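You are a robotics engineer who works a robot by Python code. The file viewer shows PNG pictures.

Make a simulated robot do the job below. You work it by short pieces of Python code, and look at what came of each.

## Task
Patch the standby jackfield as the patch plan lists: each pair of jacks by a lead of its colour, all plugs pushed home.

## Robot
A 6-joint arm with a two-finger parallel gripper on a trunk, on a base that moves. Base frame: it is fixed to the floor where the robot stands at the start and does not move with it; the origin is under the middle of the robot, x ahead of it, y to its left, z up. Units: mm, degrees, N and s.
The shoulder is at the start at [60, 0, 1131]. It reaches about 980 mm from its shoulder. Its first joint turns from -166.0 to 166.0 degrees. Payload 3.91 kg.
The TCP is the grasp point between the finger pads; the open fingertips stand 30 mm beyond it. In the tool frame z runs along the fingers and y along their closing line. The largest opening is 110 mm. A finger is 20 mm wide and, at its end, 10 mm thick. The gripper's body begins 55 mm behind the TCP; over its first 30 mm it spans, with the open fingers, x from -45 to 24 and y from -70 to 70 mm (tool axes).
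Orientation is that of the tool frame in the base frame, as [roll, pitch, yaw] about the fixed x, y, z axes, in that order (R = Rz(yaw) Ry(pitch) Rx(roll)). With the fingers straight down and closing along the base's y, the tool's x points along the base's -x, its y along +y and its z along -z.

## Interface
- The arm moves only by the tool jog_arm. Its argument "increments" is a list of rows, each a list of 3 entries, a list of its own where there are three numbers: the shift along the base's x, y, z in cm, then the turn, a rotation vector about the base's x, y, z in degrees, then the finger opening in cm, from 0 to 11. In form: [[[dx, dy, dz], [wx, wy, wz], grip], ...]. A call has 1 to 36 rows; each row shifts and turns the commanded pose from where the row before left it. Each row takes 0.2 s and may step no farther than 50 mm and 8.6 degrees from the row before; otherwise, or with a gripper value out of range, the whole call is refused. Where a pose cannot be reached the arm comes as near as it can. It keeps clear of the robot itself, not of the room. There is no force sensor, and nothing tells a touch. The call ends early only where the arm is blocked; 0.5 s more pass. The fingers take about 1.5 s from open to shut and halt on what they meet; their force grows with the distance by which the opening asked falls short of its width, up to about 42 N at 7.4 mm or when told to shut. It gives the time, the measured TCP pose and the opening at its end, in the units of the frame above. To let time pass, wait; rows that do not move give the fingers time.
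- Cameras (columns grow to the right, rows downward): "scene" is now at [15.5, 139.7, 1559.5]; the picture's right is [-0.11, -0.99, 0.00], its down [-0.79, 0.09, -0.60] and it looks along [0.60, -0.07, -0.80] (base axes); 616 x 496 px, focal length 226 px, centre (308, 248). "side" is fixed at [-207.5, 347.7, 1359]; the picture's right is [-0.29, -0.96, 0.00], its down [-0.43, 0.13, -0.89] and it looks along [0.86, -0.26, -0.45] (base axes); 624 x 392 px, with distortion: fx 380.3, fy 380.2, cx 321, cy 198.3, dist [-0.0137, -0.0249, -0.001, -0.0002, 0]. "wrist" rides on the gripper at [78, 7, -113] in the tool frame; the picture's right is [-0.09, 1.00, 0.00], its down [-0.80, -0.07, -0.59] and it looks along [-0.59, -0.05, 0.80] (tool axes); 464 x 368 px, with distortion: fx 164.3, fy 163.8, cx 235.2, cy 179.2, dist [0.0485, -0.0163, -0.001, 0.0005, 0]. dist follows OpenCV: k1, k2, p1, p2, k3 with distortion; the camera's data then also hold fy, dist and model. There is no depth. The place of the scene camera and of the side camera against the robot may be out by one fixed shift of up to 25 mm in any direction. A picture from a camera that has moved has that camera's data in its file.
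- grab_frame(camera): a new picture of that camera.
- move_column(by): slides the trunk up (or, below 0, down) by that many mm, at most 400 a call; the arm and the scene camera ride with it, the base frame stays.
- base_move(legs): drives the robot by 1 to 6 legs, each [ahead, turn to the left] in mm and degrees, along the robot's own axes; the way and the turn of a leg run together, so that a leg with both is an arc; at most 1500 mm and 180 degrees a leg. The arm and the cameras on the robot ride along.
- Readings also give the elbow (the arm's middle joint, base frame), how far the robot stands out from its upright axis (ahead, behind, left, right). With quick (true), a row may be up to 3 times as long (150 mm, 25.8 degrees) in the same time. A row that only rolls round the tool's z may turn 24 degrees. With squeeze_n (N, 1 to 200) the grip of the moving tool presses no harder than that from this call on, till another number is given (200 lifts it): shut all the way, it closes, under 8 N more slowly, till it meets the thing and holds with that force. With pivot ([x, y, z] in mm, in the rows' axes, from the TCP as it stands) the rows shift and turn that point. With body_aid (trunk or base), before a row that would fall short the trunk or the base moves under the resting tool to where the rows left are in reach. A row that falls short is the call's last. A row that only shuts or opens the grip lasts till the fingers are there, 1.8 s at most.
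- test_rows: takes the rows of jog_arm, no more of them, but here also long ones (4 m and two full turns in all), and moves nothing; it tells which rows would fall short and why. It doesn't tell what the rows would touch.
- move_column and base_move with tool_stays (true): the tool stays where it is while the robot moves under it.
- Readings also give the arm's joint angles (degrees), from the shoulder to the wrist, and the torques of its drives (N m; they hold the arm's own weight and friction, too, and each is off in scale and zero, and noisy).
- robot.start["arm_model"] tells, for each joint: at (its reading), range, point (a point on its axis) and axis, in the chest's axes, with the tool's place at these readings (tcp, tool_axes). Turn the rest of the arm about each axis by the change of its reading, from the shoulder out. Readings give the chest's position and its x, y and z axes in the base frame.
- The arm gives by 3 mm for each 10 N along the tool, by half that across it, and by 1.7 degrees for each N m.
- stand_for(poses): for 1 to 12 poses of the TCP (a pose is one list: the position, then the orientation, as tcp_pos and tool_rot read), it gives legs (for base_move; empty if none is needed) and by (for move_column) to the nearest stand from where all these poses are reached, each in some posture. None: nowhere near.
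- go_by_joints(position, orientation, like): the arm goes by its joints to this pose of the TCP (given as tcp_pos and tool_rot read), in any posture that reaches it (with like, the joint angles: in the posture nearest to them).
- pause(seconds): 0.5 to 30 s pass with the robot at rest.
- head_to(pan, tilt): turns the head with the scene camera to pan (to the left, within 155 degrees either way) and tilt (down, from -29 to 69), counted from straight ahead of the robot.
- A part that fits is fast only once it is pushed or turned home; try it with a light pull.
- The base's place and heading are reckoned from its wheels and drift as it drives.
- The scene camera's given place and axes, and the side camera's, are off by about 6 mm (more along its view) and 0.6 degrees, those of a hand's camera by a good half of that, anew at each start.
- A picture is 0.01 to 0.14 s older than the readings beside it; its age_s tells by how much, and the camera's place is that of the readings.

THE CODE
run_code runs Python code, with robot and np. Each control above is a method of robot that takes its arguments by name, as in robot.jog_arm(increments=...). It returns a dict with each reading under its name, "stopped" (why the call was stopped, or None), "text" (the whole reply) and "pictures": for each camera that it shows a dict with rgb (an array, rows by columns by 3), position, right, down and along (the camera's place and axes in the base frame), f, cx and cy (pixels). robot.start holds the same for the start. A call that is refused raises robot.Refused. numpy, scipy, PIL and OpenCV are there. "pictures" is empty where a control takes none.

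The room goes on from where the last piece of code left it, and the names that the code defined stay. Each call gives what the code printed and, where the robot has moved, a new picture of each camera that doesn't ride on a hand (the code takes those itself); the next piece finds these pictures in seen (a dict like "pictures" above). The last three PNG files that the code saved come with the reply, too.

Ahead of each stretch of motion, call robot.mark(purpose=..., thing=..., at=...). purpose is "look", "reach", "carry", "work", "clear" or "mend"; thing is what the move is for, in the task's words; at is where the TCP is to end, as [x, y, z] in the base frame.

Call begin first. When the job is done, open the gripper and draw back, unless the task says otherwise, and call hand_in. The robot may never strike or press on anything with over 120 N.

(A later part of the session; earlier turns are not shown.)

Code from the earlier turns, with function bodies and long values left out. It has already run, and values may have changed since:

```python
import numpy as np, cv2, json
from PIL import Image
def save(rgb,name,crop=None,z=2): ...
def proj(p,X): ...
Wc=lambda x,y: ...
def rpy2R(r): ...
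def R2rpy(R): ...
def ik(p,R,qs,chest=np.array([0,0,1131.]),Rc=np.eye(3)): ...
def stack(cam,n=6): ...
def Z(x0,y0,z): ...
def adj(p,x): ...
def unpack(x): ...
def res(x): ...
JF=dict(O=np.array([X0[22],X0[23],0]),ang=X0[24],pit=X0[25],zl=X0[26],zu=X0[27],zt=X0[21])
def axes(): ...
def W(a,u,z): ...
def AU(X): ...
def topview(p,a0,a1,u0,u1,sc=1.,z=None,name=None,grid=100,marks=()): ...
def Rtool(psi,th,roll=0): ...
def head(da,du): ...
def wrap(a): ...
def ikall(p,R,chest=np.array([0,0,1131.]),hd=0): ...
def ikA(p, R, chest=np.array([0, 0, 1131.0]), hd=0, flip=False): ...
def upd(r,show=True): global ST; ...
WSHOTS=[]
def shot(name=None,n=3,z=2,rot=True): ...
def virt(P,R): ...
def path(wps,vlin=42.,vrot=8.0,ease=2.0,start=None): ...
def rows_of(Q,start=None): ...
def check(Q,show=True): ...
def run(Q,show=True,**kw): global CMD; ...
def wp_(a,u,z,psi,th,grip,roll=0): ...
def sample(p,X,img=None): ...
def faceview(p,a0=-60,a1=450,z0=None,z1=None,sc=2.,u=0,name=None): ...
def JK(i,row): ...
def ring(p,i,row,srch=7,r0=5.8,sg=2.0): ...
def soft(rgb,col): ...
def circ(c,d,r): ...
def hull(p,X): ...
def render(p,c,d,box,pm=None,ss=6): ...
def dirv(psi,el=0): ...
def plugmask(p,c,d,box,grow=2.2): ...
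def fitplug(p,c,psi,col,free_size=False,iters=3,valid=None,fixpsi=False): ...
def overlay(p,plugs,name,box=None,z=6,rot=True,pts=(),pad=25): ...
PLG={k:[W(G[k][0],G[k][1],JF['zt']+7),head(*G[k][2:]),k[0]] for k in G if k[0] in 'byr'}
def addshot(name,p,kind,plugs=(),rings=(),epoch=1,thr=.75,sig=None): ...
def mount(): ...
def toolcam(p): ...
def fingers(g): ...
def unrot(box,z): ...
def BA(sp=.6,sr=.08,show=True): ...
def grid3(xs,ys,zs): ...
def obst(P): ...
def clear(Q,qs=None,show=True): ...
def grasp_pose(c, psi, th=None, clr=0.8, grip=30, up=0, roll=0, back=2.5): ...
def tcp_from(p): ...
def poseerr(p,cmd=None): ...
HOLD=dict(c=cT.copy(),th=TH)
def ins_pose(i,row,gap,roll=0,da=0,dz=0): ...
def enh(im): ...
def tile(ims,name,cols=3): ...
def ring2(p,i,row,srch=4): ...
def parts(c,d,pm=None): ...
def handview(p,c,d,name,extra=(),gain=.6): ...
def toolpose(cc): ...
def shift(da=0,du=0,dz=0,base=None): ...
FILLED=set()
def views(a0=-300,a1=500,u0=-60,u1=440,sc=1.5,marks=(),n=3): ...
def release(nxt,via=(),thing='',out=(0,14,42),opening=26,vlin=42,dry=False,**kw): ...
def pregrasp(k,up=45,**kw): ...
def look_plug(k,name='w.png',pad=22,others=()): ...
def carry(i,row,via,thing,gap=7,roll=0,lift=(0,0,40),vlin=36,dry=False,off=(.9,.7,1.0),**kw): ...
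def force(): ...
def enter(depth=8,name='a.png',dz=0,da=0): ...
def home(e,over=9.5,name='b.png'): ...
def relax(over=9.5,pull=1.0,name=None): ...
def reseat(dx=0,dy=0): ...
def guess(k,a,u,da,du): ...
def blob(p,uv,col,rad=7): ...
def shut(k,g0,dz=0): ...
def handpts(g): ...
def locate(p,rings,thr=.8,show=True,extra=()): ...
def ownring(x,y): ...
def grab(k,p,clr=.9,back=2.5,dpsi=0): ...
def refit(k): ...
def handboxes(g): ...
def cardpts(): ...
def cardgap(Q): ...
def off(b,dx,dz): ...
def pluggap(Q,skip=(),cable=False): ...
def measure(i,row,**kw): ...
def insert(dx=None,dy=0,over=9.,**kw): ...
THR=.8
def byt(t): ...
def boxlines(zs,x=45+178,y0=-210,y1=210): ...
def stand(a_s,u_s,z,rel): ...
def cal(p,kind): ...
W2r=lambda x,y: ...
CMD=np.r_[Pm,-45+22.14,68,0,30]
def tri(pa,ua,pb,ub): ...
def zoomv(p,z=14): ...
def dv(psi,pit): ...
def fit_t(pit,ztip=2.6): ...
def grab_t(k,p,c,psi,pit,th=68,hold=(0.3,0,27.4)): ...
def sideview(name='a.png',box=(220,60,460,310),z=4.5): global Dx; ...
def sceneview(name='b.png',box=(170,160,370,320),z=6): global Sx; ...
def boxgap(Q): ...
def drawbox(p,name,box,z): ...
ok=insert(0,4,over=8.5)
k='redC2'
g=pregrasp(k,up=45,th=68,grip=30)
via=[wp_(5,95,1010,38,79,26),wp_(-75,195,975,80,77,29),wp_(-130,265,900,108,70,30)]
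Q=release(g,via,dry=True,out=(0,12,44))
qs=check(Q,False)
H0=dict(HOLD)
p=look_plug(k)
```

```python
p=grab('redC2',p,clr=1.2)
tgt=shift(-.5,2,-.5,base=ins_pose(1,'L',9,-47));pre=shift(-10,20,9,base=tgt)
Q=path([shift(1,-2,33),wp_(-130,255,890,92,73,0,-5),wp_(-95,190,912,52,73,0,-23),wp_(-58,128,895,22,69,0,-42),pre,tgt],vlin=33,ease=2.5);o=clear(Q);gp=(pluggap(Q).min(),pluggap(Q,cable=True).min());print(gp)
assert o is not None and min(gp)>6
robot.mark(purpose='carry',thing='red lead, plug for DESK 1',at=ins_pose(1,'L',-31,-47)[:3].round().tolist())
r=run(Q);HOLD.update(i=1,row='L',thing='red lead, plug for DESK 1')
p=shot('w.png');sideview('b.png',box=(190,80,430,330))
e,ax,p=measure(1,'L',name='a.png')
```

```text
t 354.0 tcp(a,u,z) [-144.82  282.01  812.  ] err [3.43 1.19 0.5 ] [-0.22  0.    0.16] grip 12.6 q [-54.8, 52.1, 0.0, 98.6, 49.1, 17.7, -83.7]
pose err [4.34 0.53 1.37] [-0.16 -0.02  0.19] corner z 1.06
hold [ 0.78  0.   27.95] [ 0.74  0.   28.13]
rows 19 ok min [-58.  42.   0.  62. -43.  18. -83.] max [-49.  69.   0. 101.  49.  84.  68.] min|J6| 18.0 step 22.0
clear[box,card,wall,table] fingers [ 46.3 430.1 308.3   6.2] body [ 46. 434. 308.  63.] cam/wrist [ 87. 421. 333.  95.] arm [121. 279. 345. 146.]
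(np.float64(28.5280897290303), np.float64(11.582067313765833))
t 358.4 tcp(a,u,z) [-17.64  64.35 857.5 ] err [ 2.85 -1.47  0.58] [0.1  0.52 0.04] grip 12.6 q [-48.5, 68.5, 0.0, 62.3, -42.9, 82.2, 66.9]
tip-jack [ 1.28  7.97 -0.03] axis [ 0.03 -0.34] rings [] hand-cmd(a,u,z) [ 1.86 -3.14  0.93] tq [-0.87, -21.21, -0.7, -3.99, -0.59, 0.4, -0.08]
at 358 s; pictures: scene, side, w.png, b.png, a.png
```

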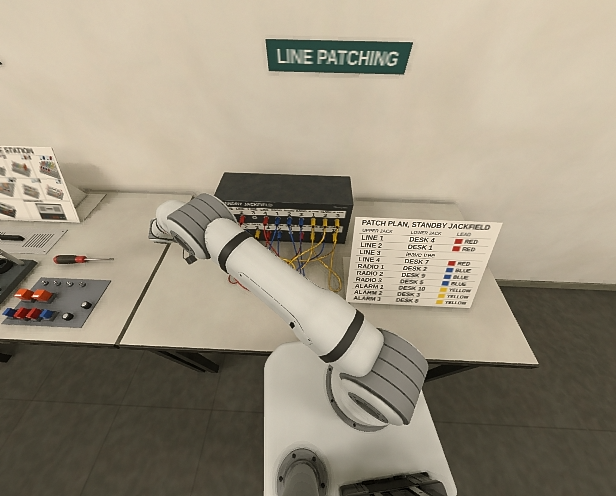

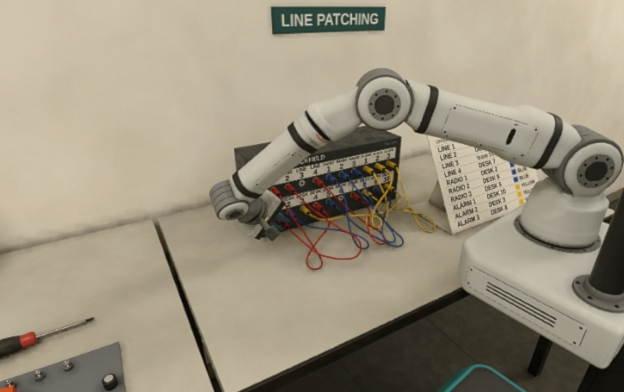

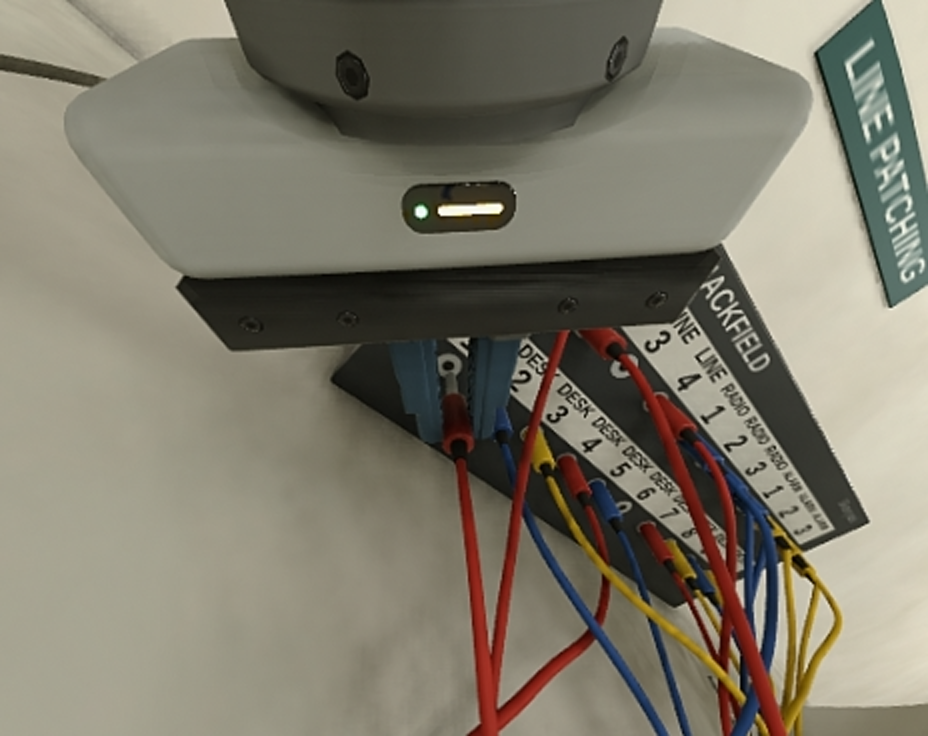

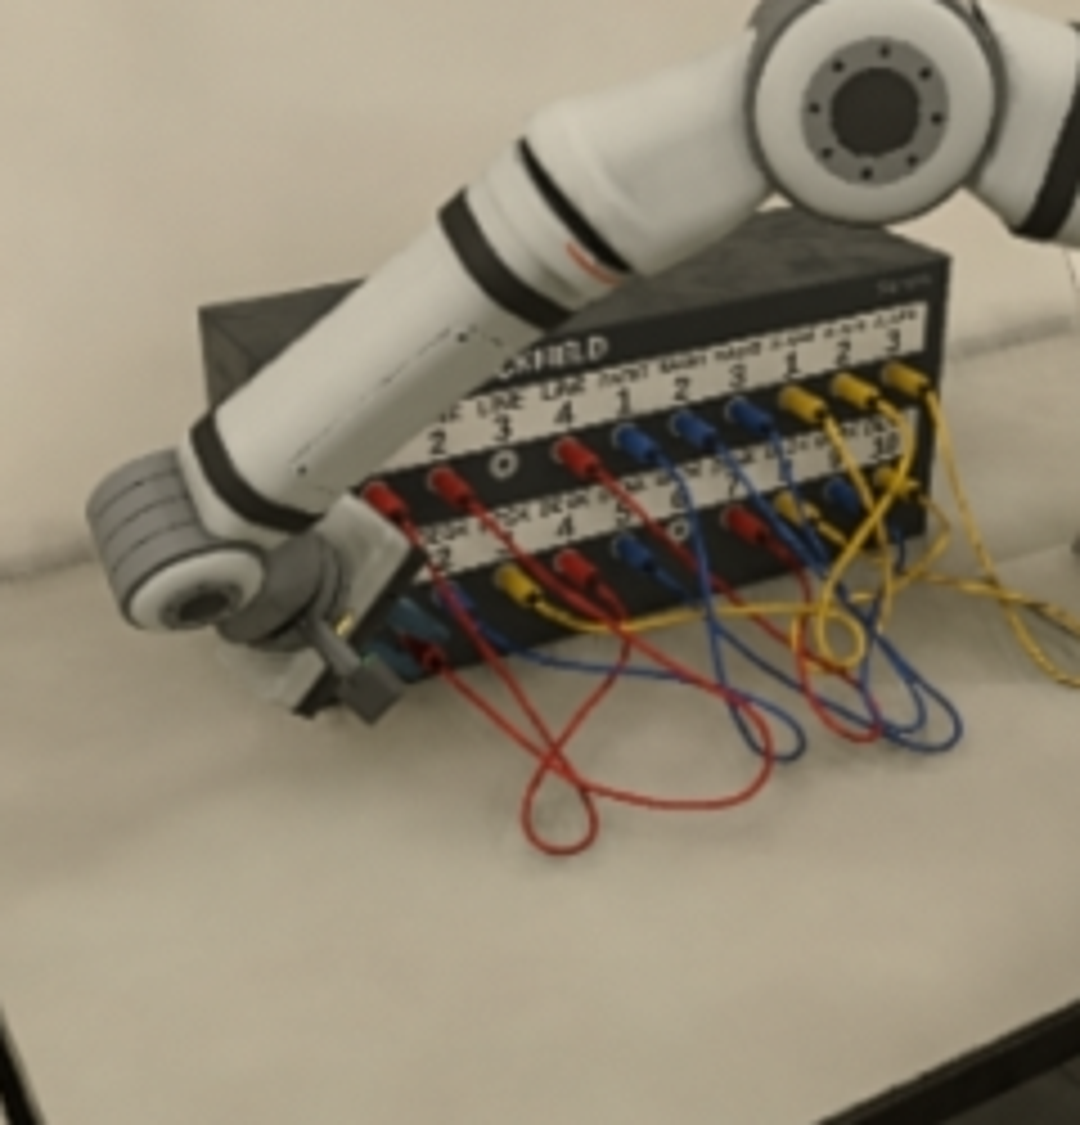

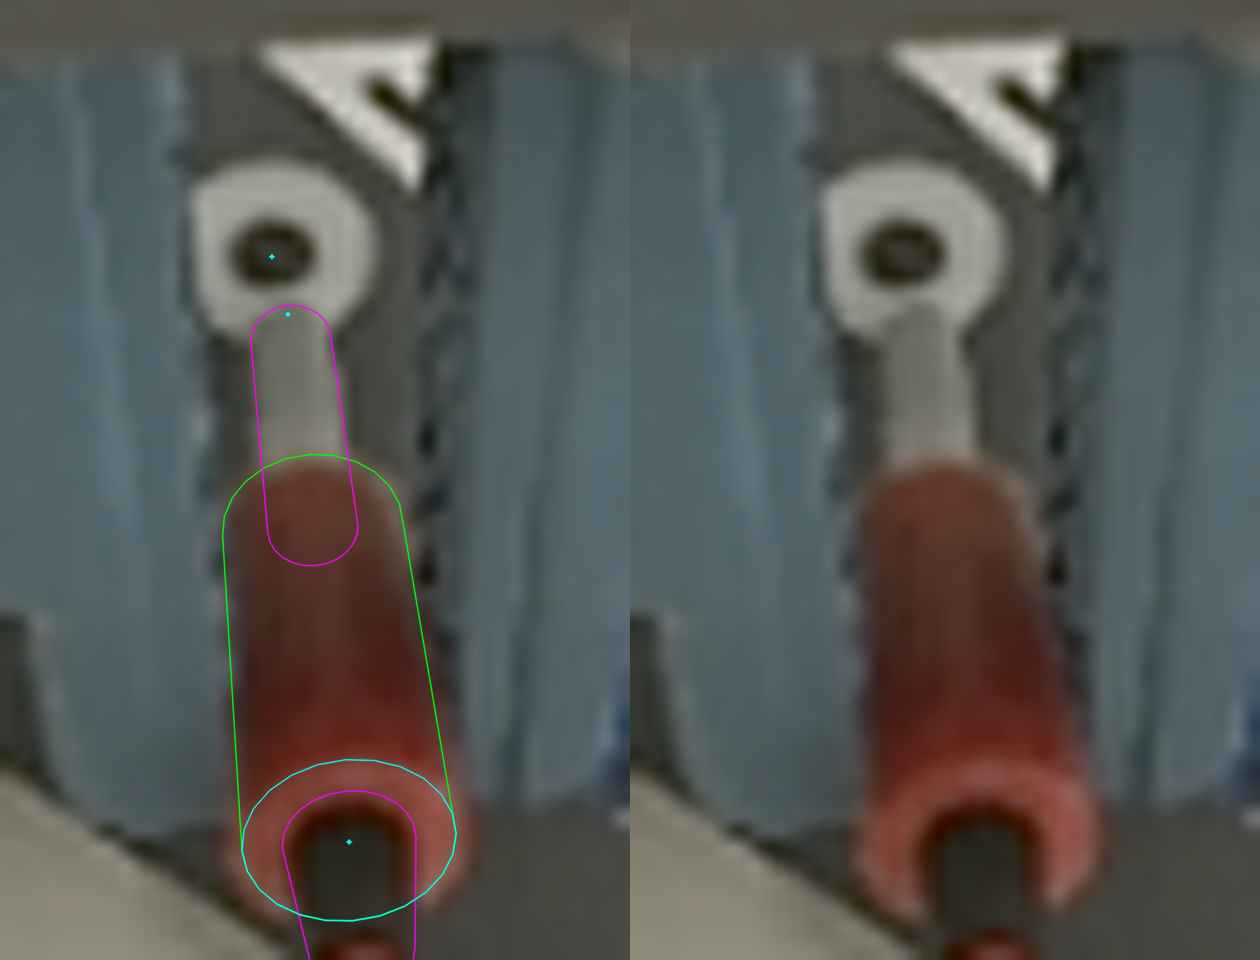

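```python
ownring(273,253)
ok=insert(0,5,over=9,dz=-.2)
if ok: e,ax,p=measure(1,'L',name='a.png',show=False)
```

```text
correct -1.5864916579702217 0.3235633125352024 gap 7.1052559569143146
tip-jack [-1.5  -7.09  0.29] axis [ 0.35 -0.59] rings [] hand-cmd(a,u,z) [ 0.09 -2.3   1.38] tq [-1.25, -22.21, -0.4, -5.17, -1.18, 0.11, -0.02]
tip-jack [  0.8  -33.67   0.12] axis [ 0.81 -0.9 ] rings [] hand-cmd(a,u,z) [1.84 3.27 1.4 ] tq [8.06, -25.22, -0.34, -9.01, -4.8, -1.61, -0.13]
lag 5.8
tip-jack [ -0.01 -32.71   0.22] axis [ 0.26 -0.41] rings [] hand-cmd(a,u,z) [ 1.62 -3.26  1.08] tq [-2.48, -22.08, -0.75, -5.28, -1.02, 0.05, -0.09]
moved on pull [-0.82  0.96  0.1 ]
at 362 s; pictures: scene, side, w.png, a.png
```

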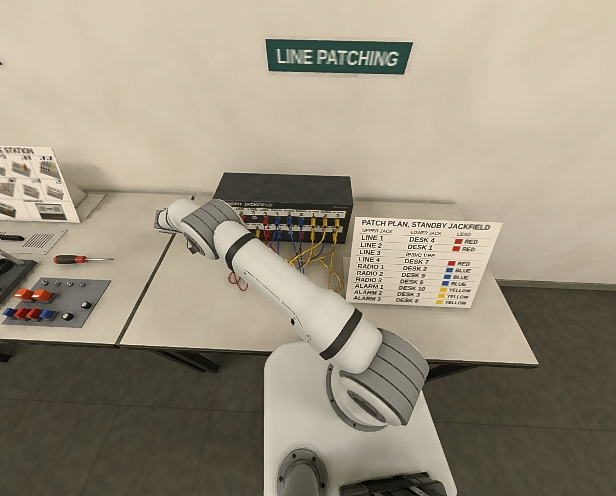

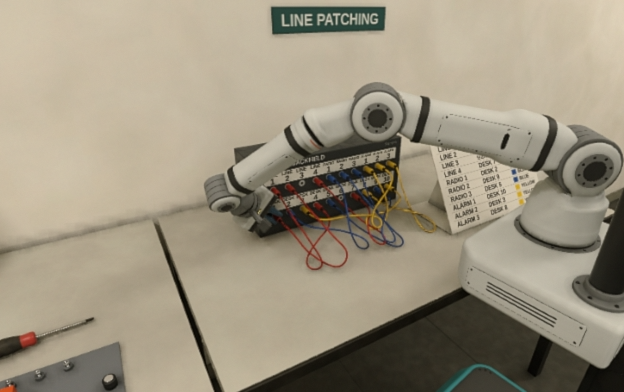

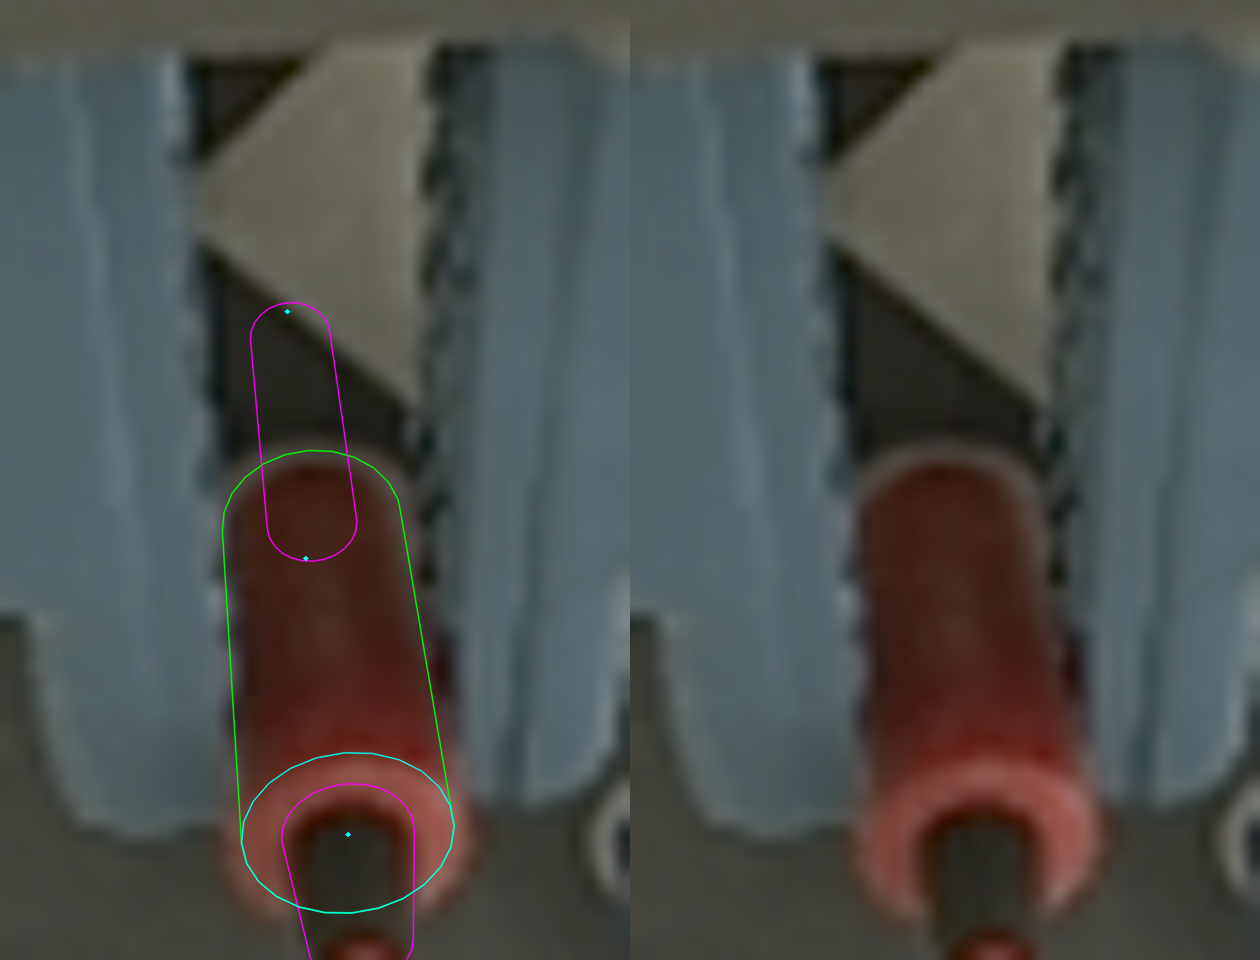

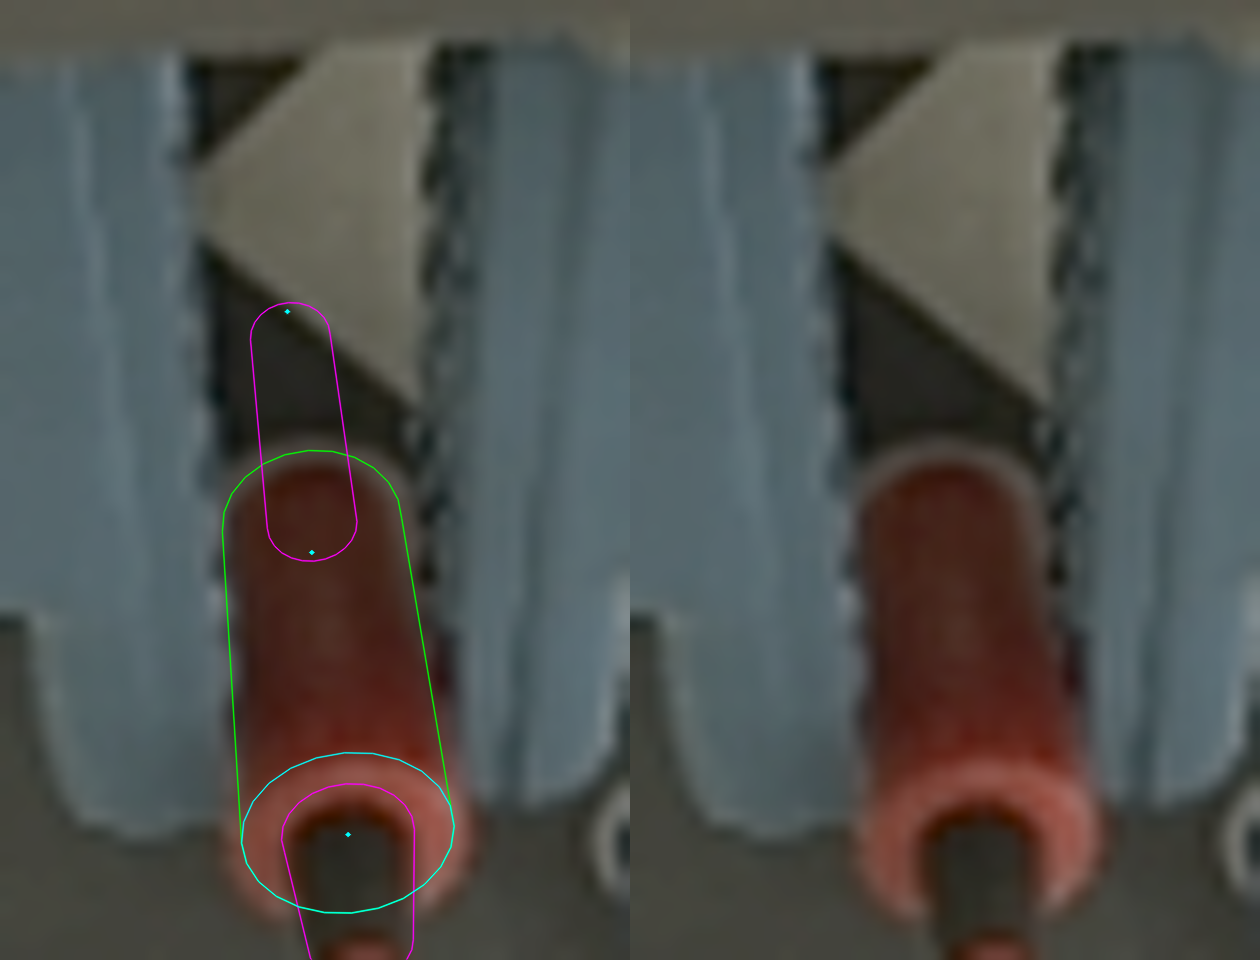

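```python
o=CMD.copy();o[6]=26;up=shift(-30,16,29,base=o)
fin=wp_(-10,225,1110,-5,42,90,0)
Q=path([up,wp_(-70,125,965,8,60,45,-30),fin],start=o,vlin=40,ease=2.5);c=clear(Q);gp=(pluggap(Q).min(),pluggap(Q,cable=True).min());print(gp)
t=robot.test_rows(increments=rows_of(np.r_[[o],Q]))['text'];print(t)
assert c is not None and min(gp)>3 and 'every row' in t
robot.mark(purpose='clear',thing='red lead, plug in DESK 1',at=fin[:3].round().tolist())
run([o],False);run(Q)
p=shot('w.png',n=6,z=3);sideview('b.png',box=(225,115,445,290),z=6)
```

```text
rows 12 ok min [-65.  23.   0.  48. -54.  66.  60.] max [-47.  74.   0. 105. -40.  89. 121.] min|J6| 66.0 step 9.0
clear[box,card,wall,table] fingers [  8.4 388.6 270.4  43. ] body [  9. 431. 270.  68.] cam/wrist [ 60. 486. 295. 106.] arm [ 98. 268. 308. 151.]
(np.float64(4.617922261566887), np.float64(19.2168490602765))
every row is in reach
t 366.1 tcp(a,u,z) [ -11.15  221.5  1110.9 ] err [3.15 1.91 0.9 ] [ 0.24  0.38 -0.18] grip 90.3 q [-64.2, 22.7, 0.0, 105.1, -53.7, 66.4, 120.7]
at 366 s; pictures: scene, side, w.png, b.png
```

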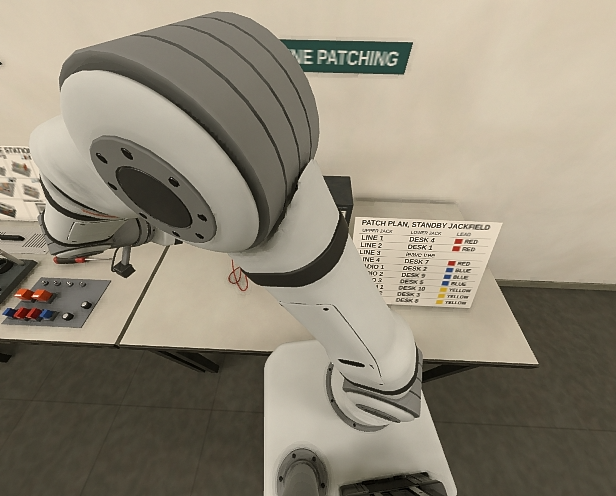

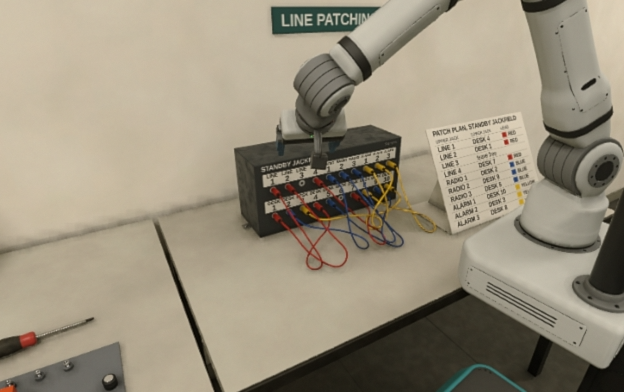

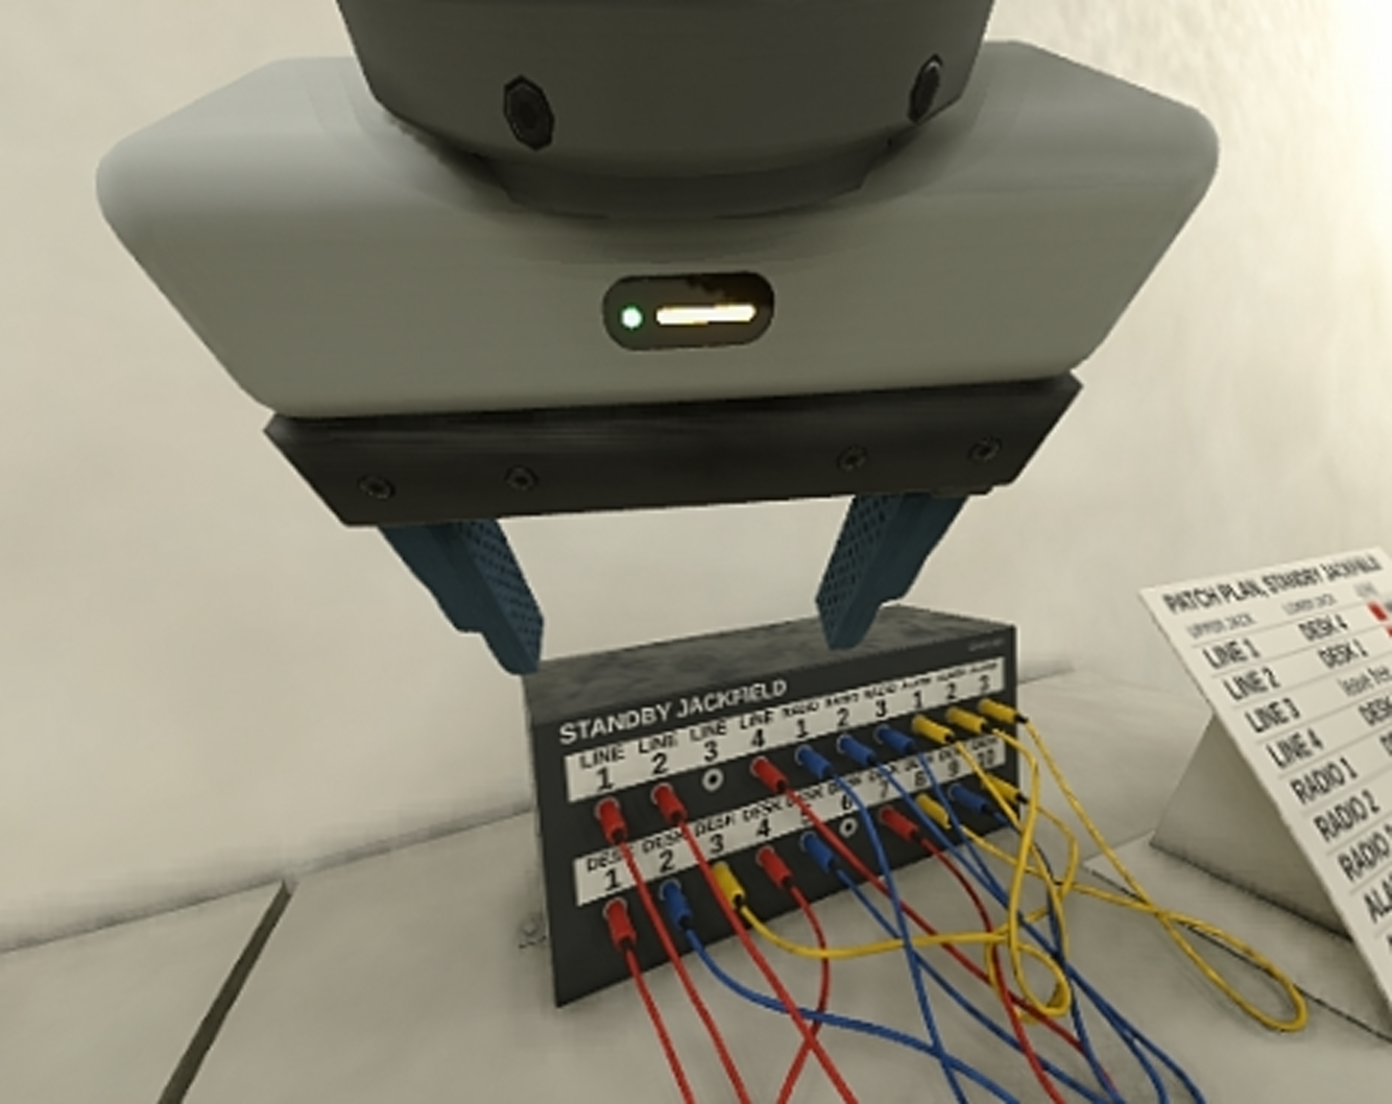

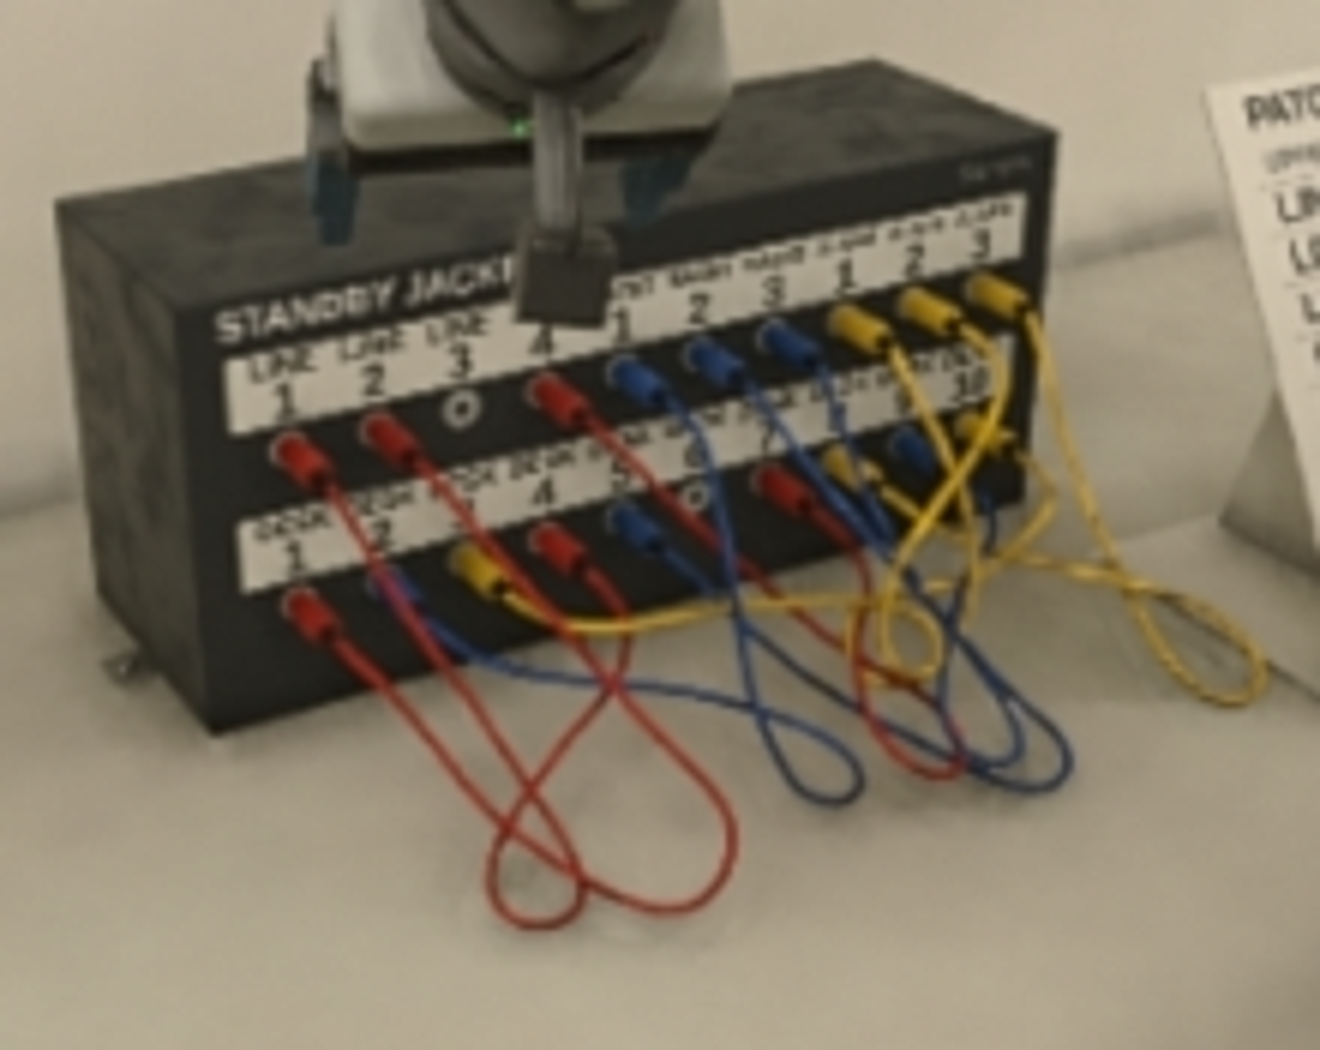

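```python
p=shot(n=8);n_=axes()[1]
try:
    cc,ob=locate(p,[('U',3),('L',6)],show=False,thr=THR);print([o[:2] for o in ob])
except Exception as ex:
    print(ex);cc=cal(p,'w')
cc['rgb']=p['rgb']
pl=[(JK(i,row)+n_*(16-.4),-n_) for row,i in sorted(FILLED)]
uv=proj(cc,np.array([c for c,d in pl]));bx=(int(uv[:,0].min())-10,int(uv[:,1].min())-12,int(uv[:,0].max())+10,int(uv[:,1].max())+12)
im=overlay(cc,[],None,box=bx,z=9,pts=[hp for c,d in pl for hp in [np.r_[circ(c-d*16,d,6.4),circ(c-d*16,d,6.4)[:1]]]]+[c-d*25 for c,d in pl]);Image.fromarray(im).save('a.png');print(len(FILLED))
# the card, rectified from the scene camera
Sx=cal(stack('scene',10)[0],'s')
def cardimg(c_,sc=2.2):
    aa,ll=np.meshgrid(np.arange(415,846,1/sc),np.arange(310,-8,-1/sc));t=np.array([-145,264.])/np.hypot(145,264);ea,n=axes()
    X=JF['O']+aa[...,None]*ea+(250+ll*t[0])[...,None]*n+(JF['zt']+ll*t[1])[...,None]*np.array([0,0,1.])
    uv=proj(c_,X.reshape(-1,3)).reshape(X.shape[:2]+(2,)).astype(np.float32);return cv2.remap(np.ascontiguousarray(c_['rgb']),uv[...,0],uv[...,1],cv2.INTER_CUBIC)
Image.fromarray(cardimg(Sx)).save('b.png')
best=[(j,AU(s['tcp']).round()) for j,s in enumerate(WSHOTS) if 'tcp' in s];print(best[:8],len(WSHOTS))
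```

```text
[('U', 3), ('L', 6)]
18
[(0, array([ 326.,  492., 1227.])), (1, array([ 337.,  449., 1056.])), (2, array([425., 284., 984.])), (3, array([313., 125., 856.])), (4, array([316., 124., 813.])), (5, array([316., 124., 813.])), (6, array([178.,  63., 865.])), (7, array([176.,  54., 865.]))] 156
at 366 s; pictures: a.png, b.png
```

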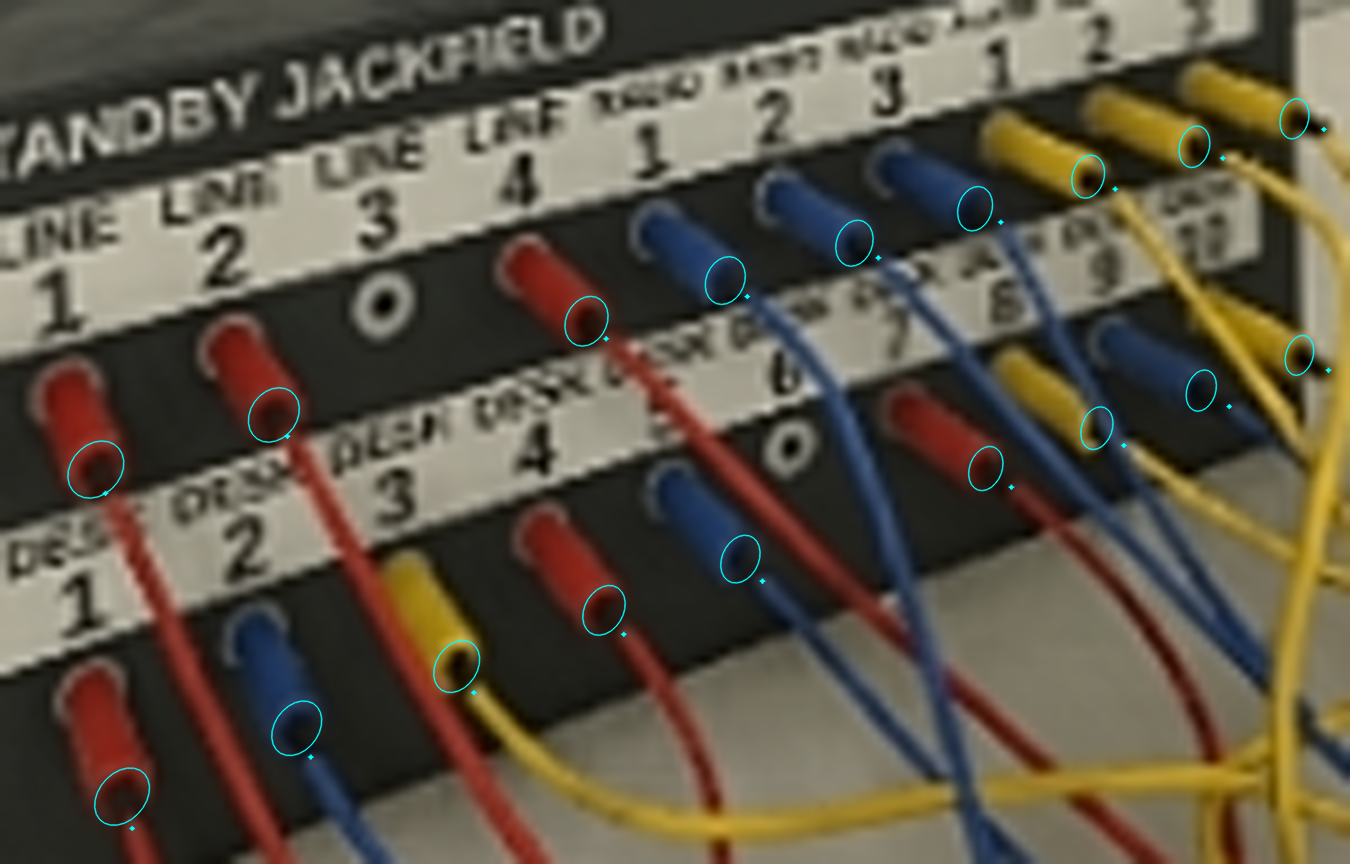

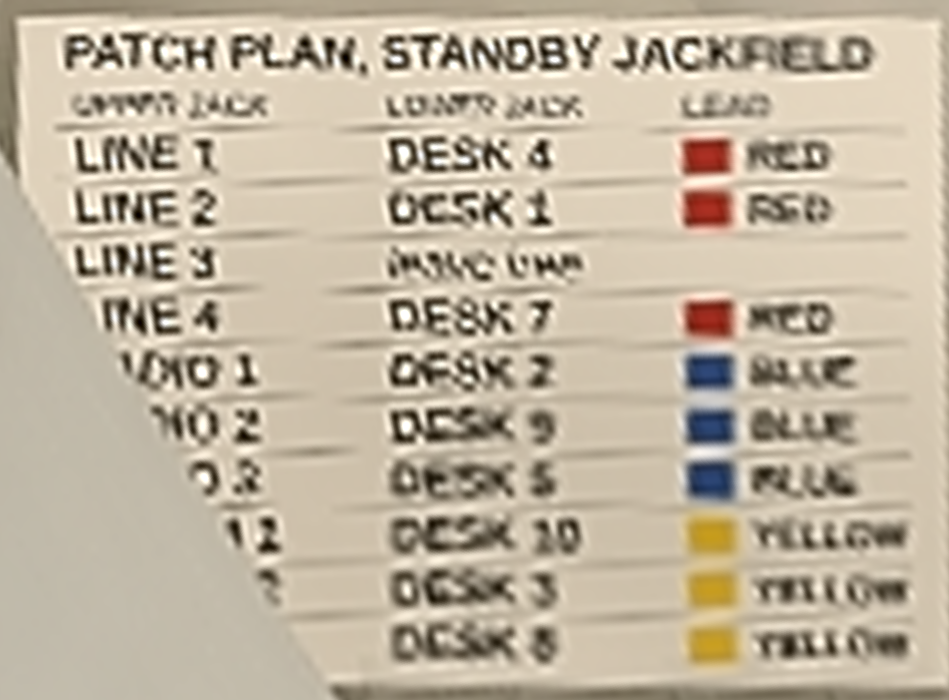

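```python
save(WSHOTS[1]['rgb'][::-1,::-1],'a.png',z=3);save(WSHOTS[2]['rgb'][::-1,::-1],'b.png',z=3)
```

```text
at 366 s; pictures: a.png, b.png
```

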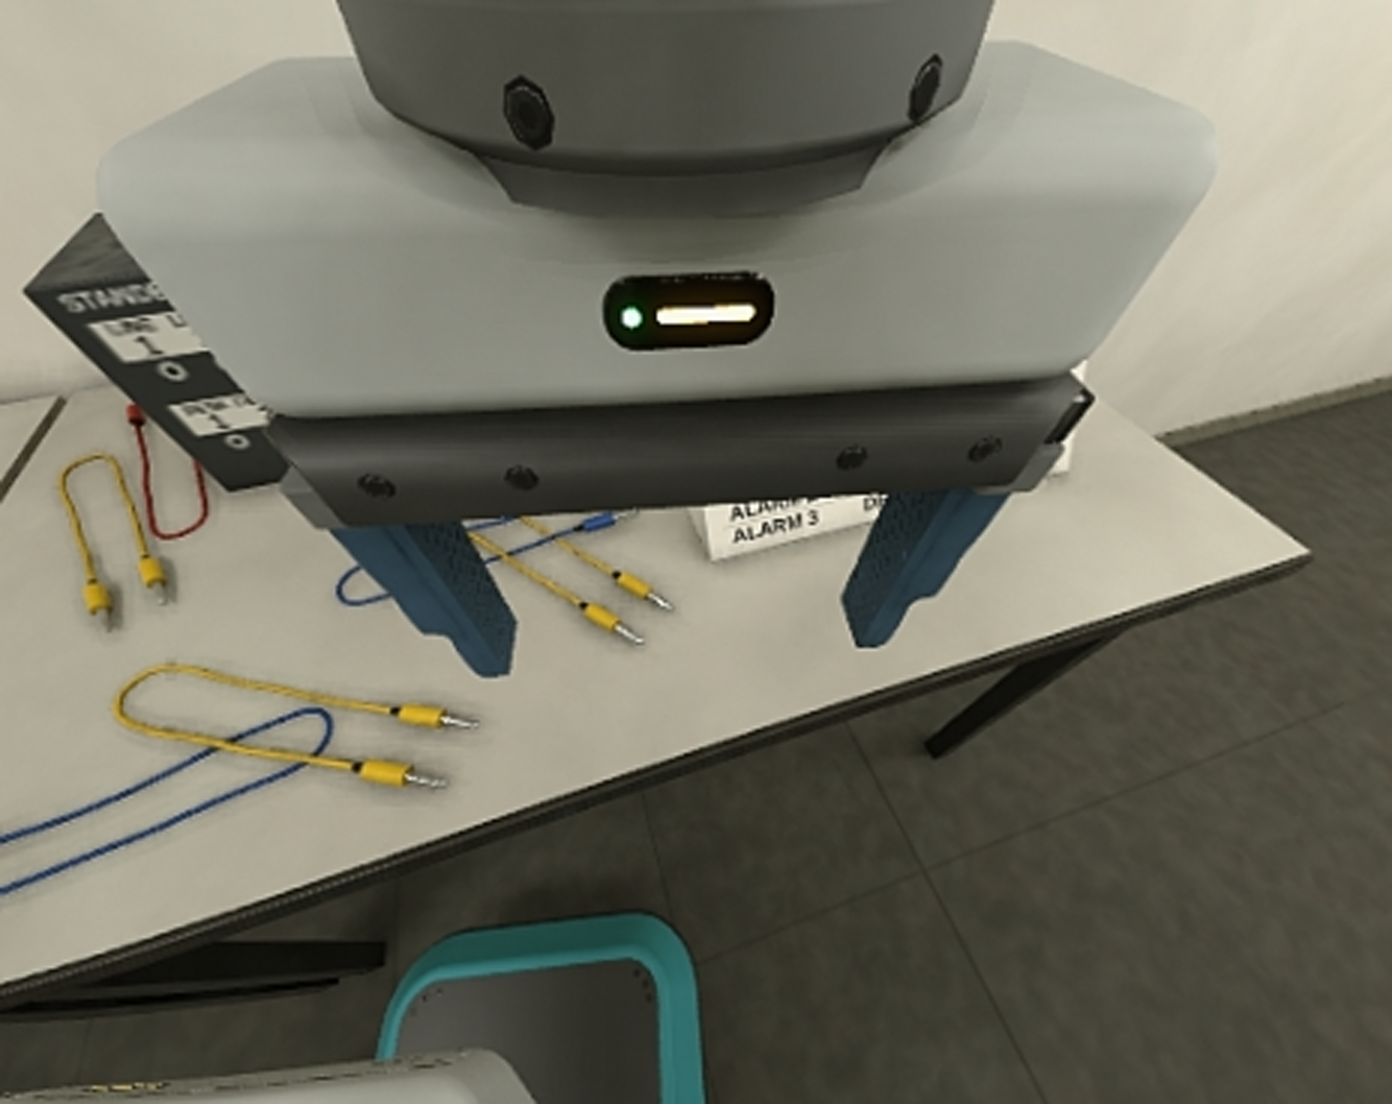

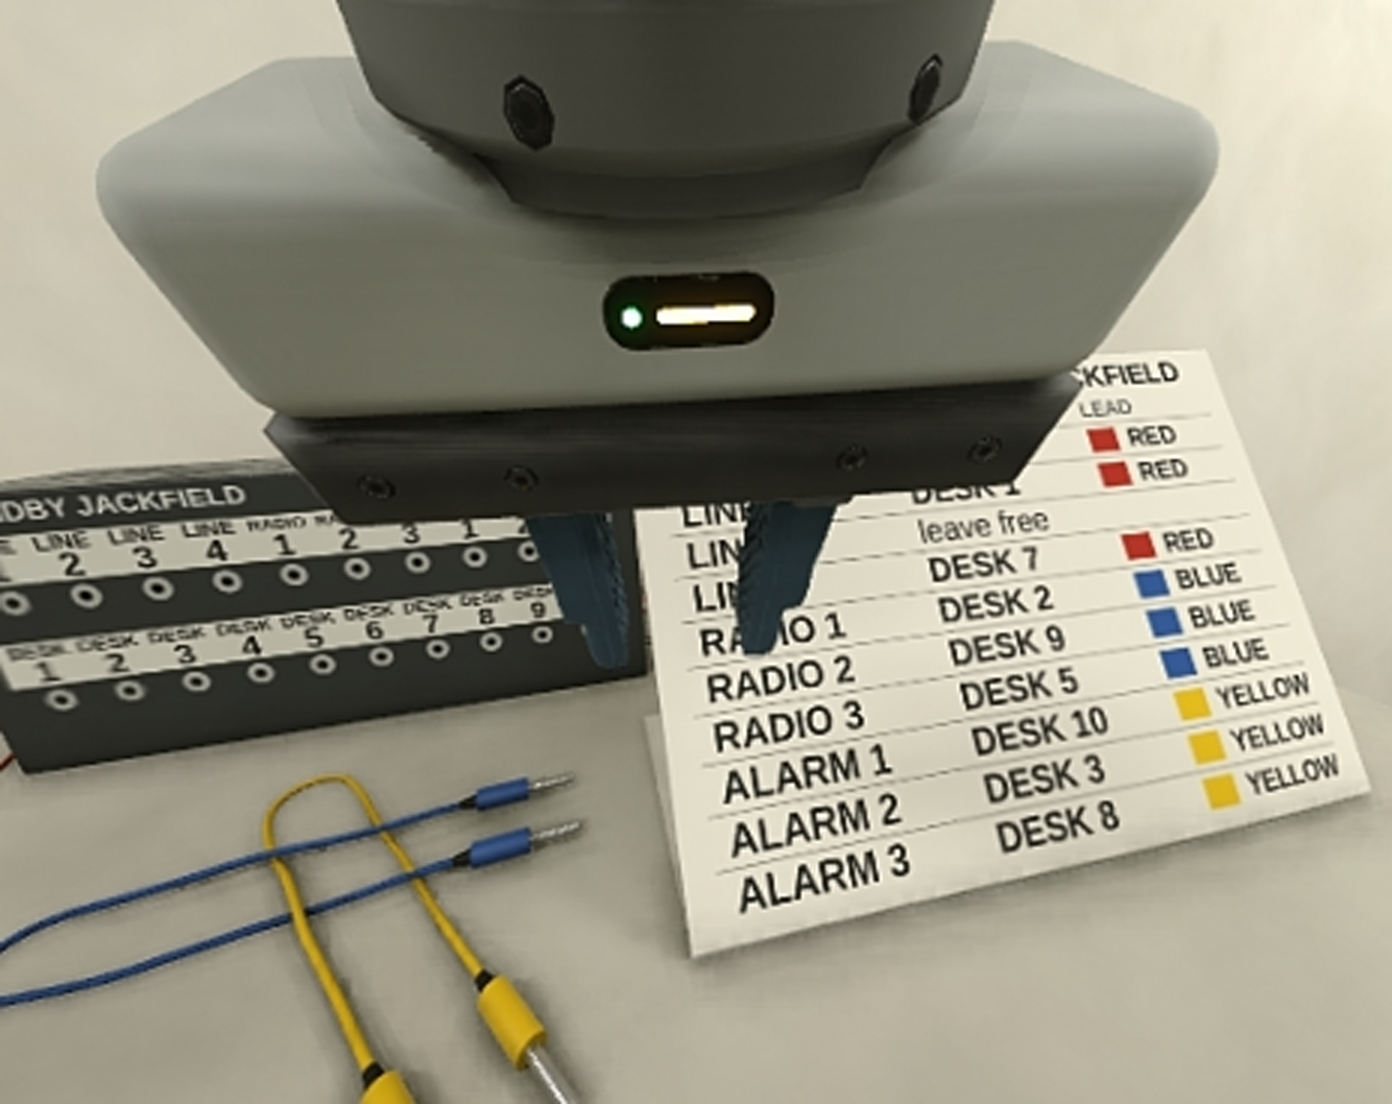

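Request:
hand_in()

```text
Handed in.
```

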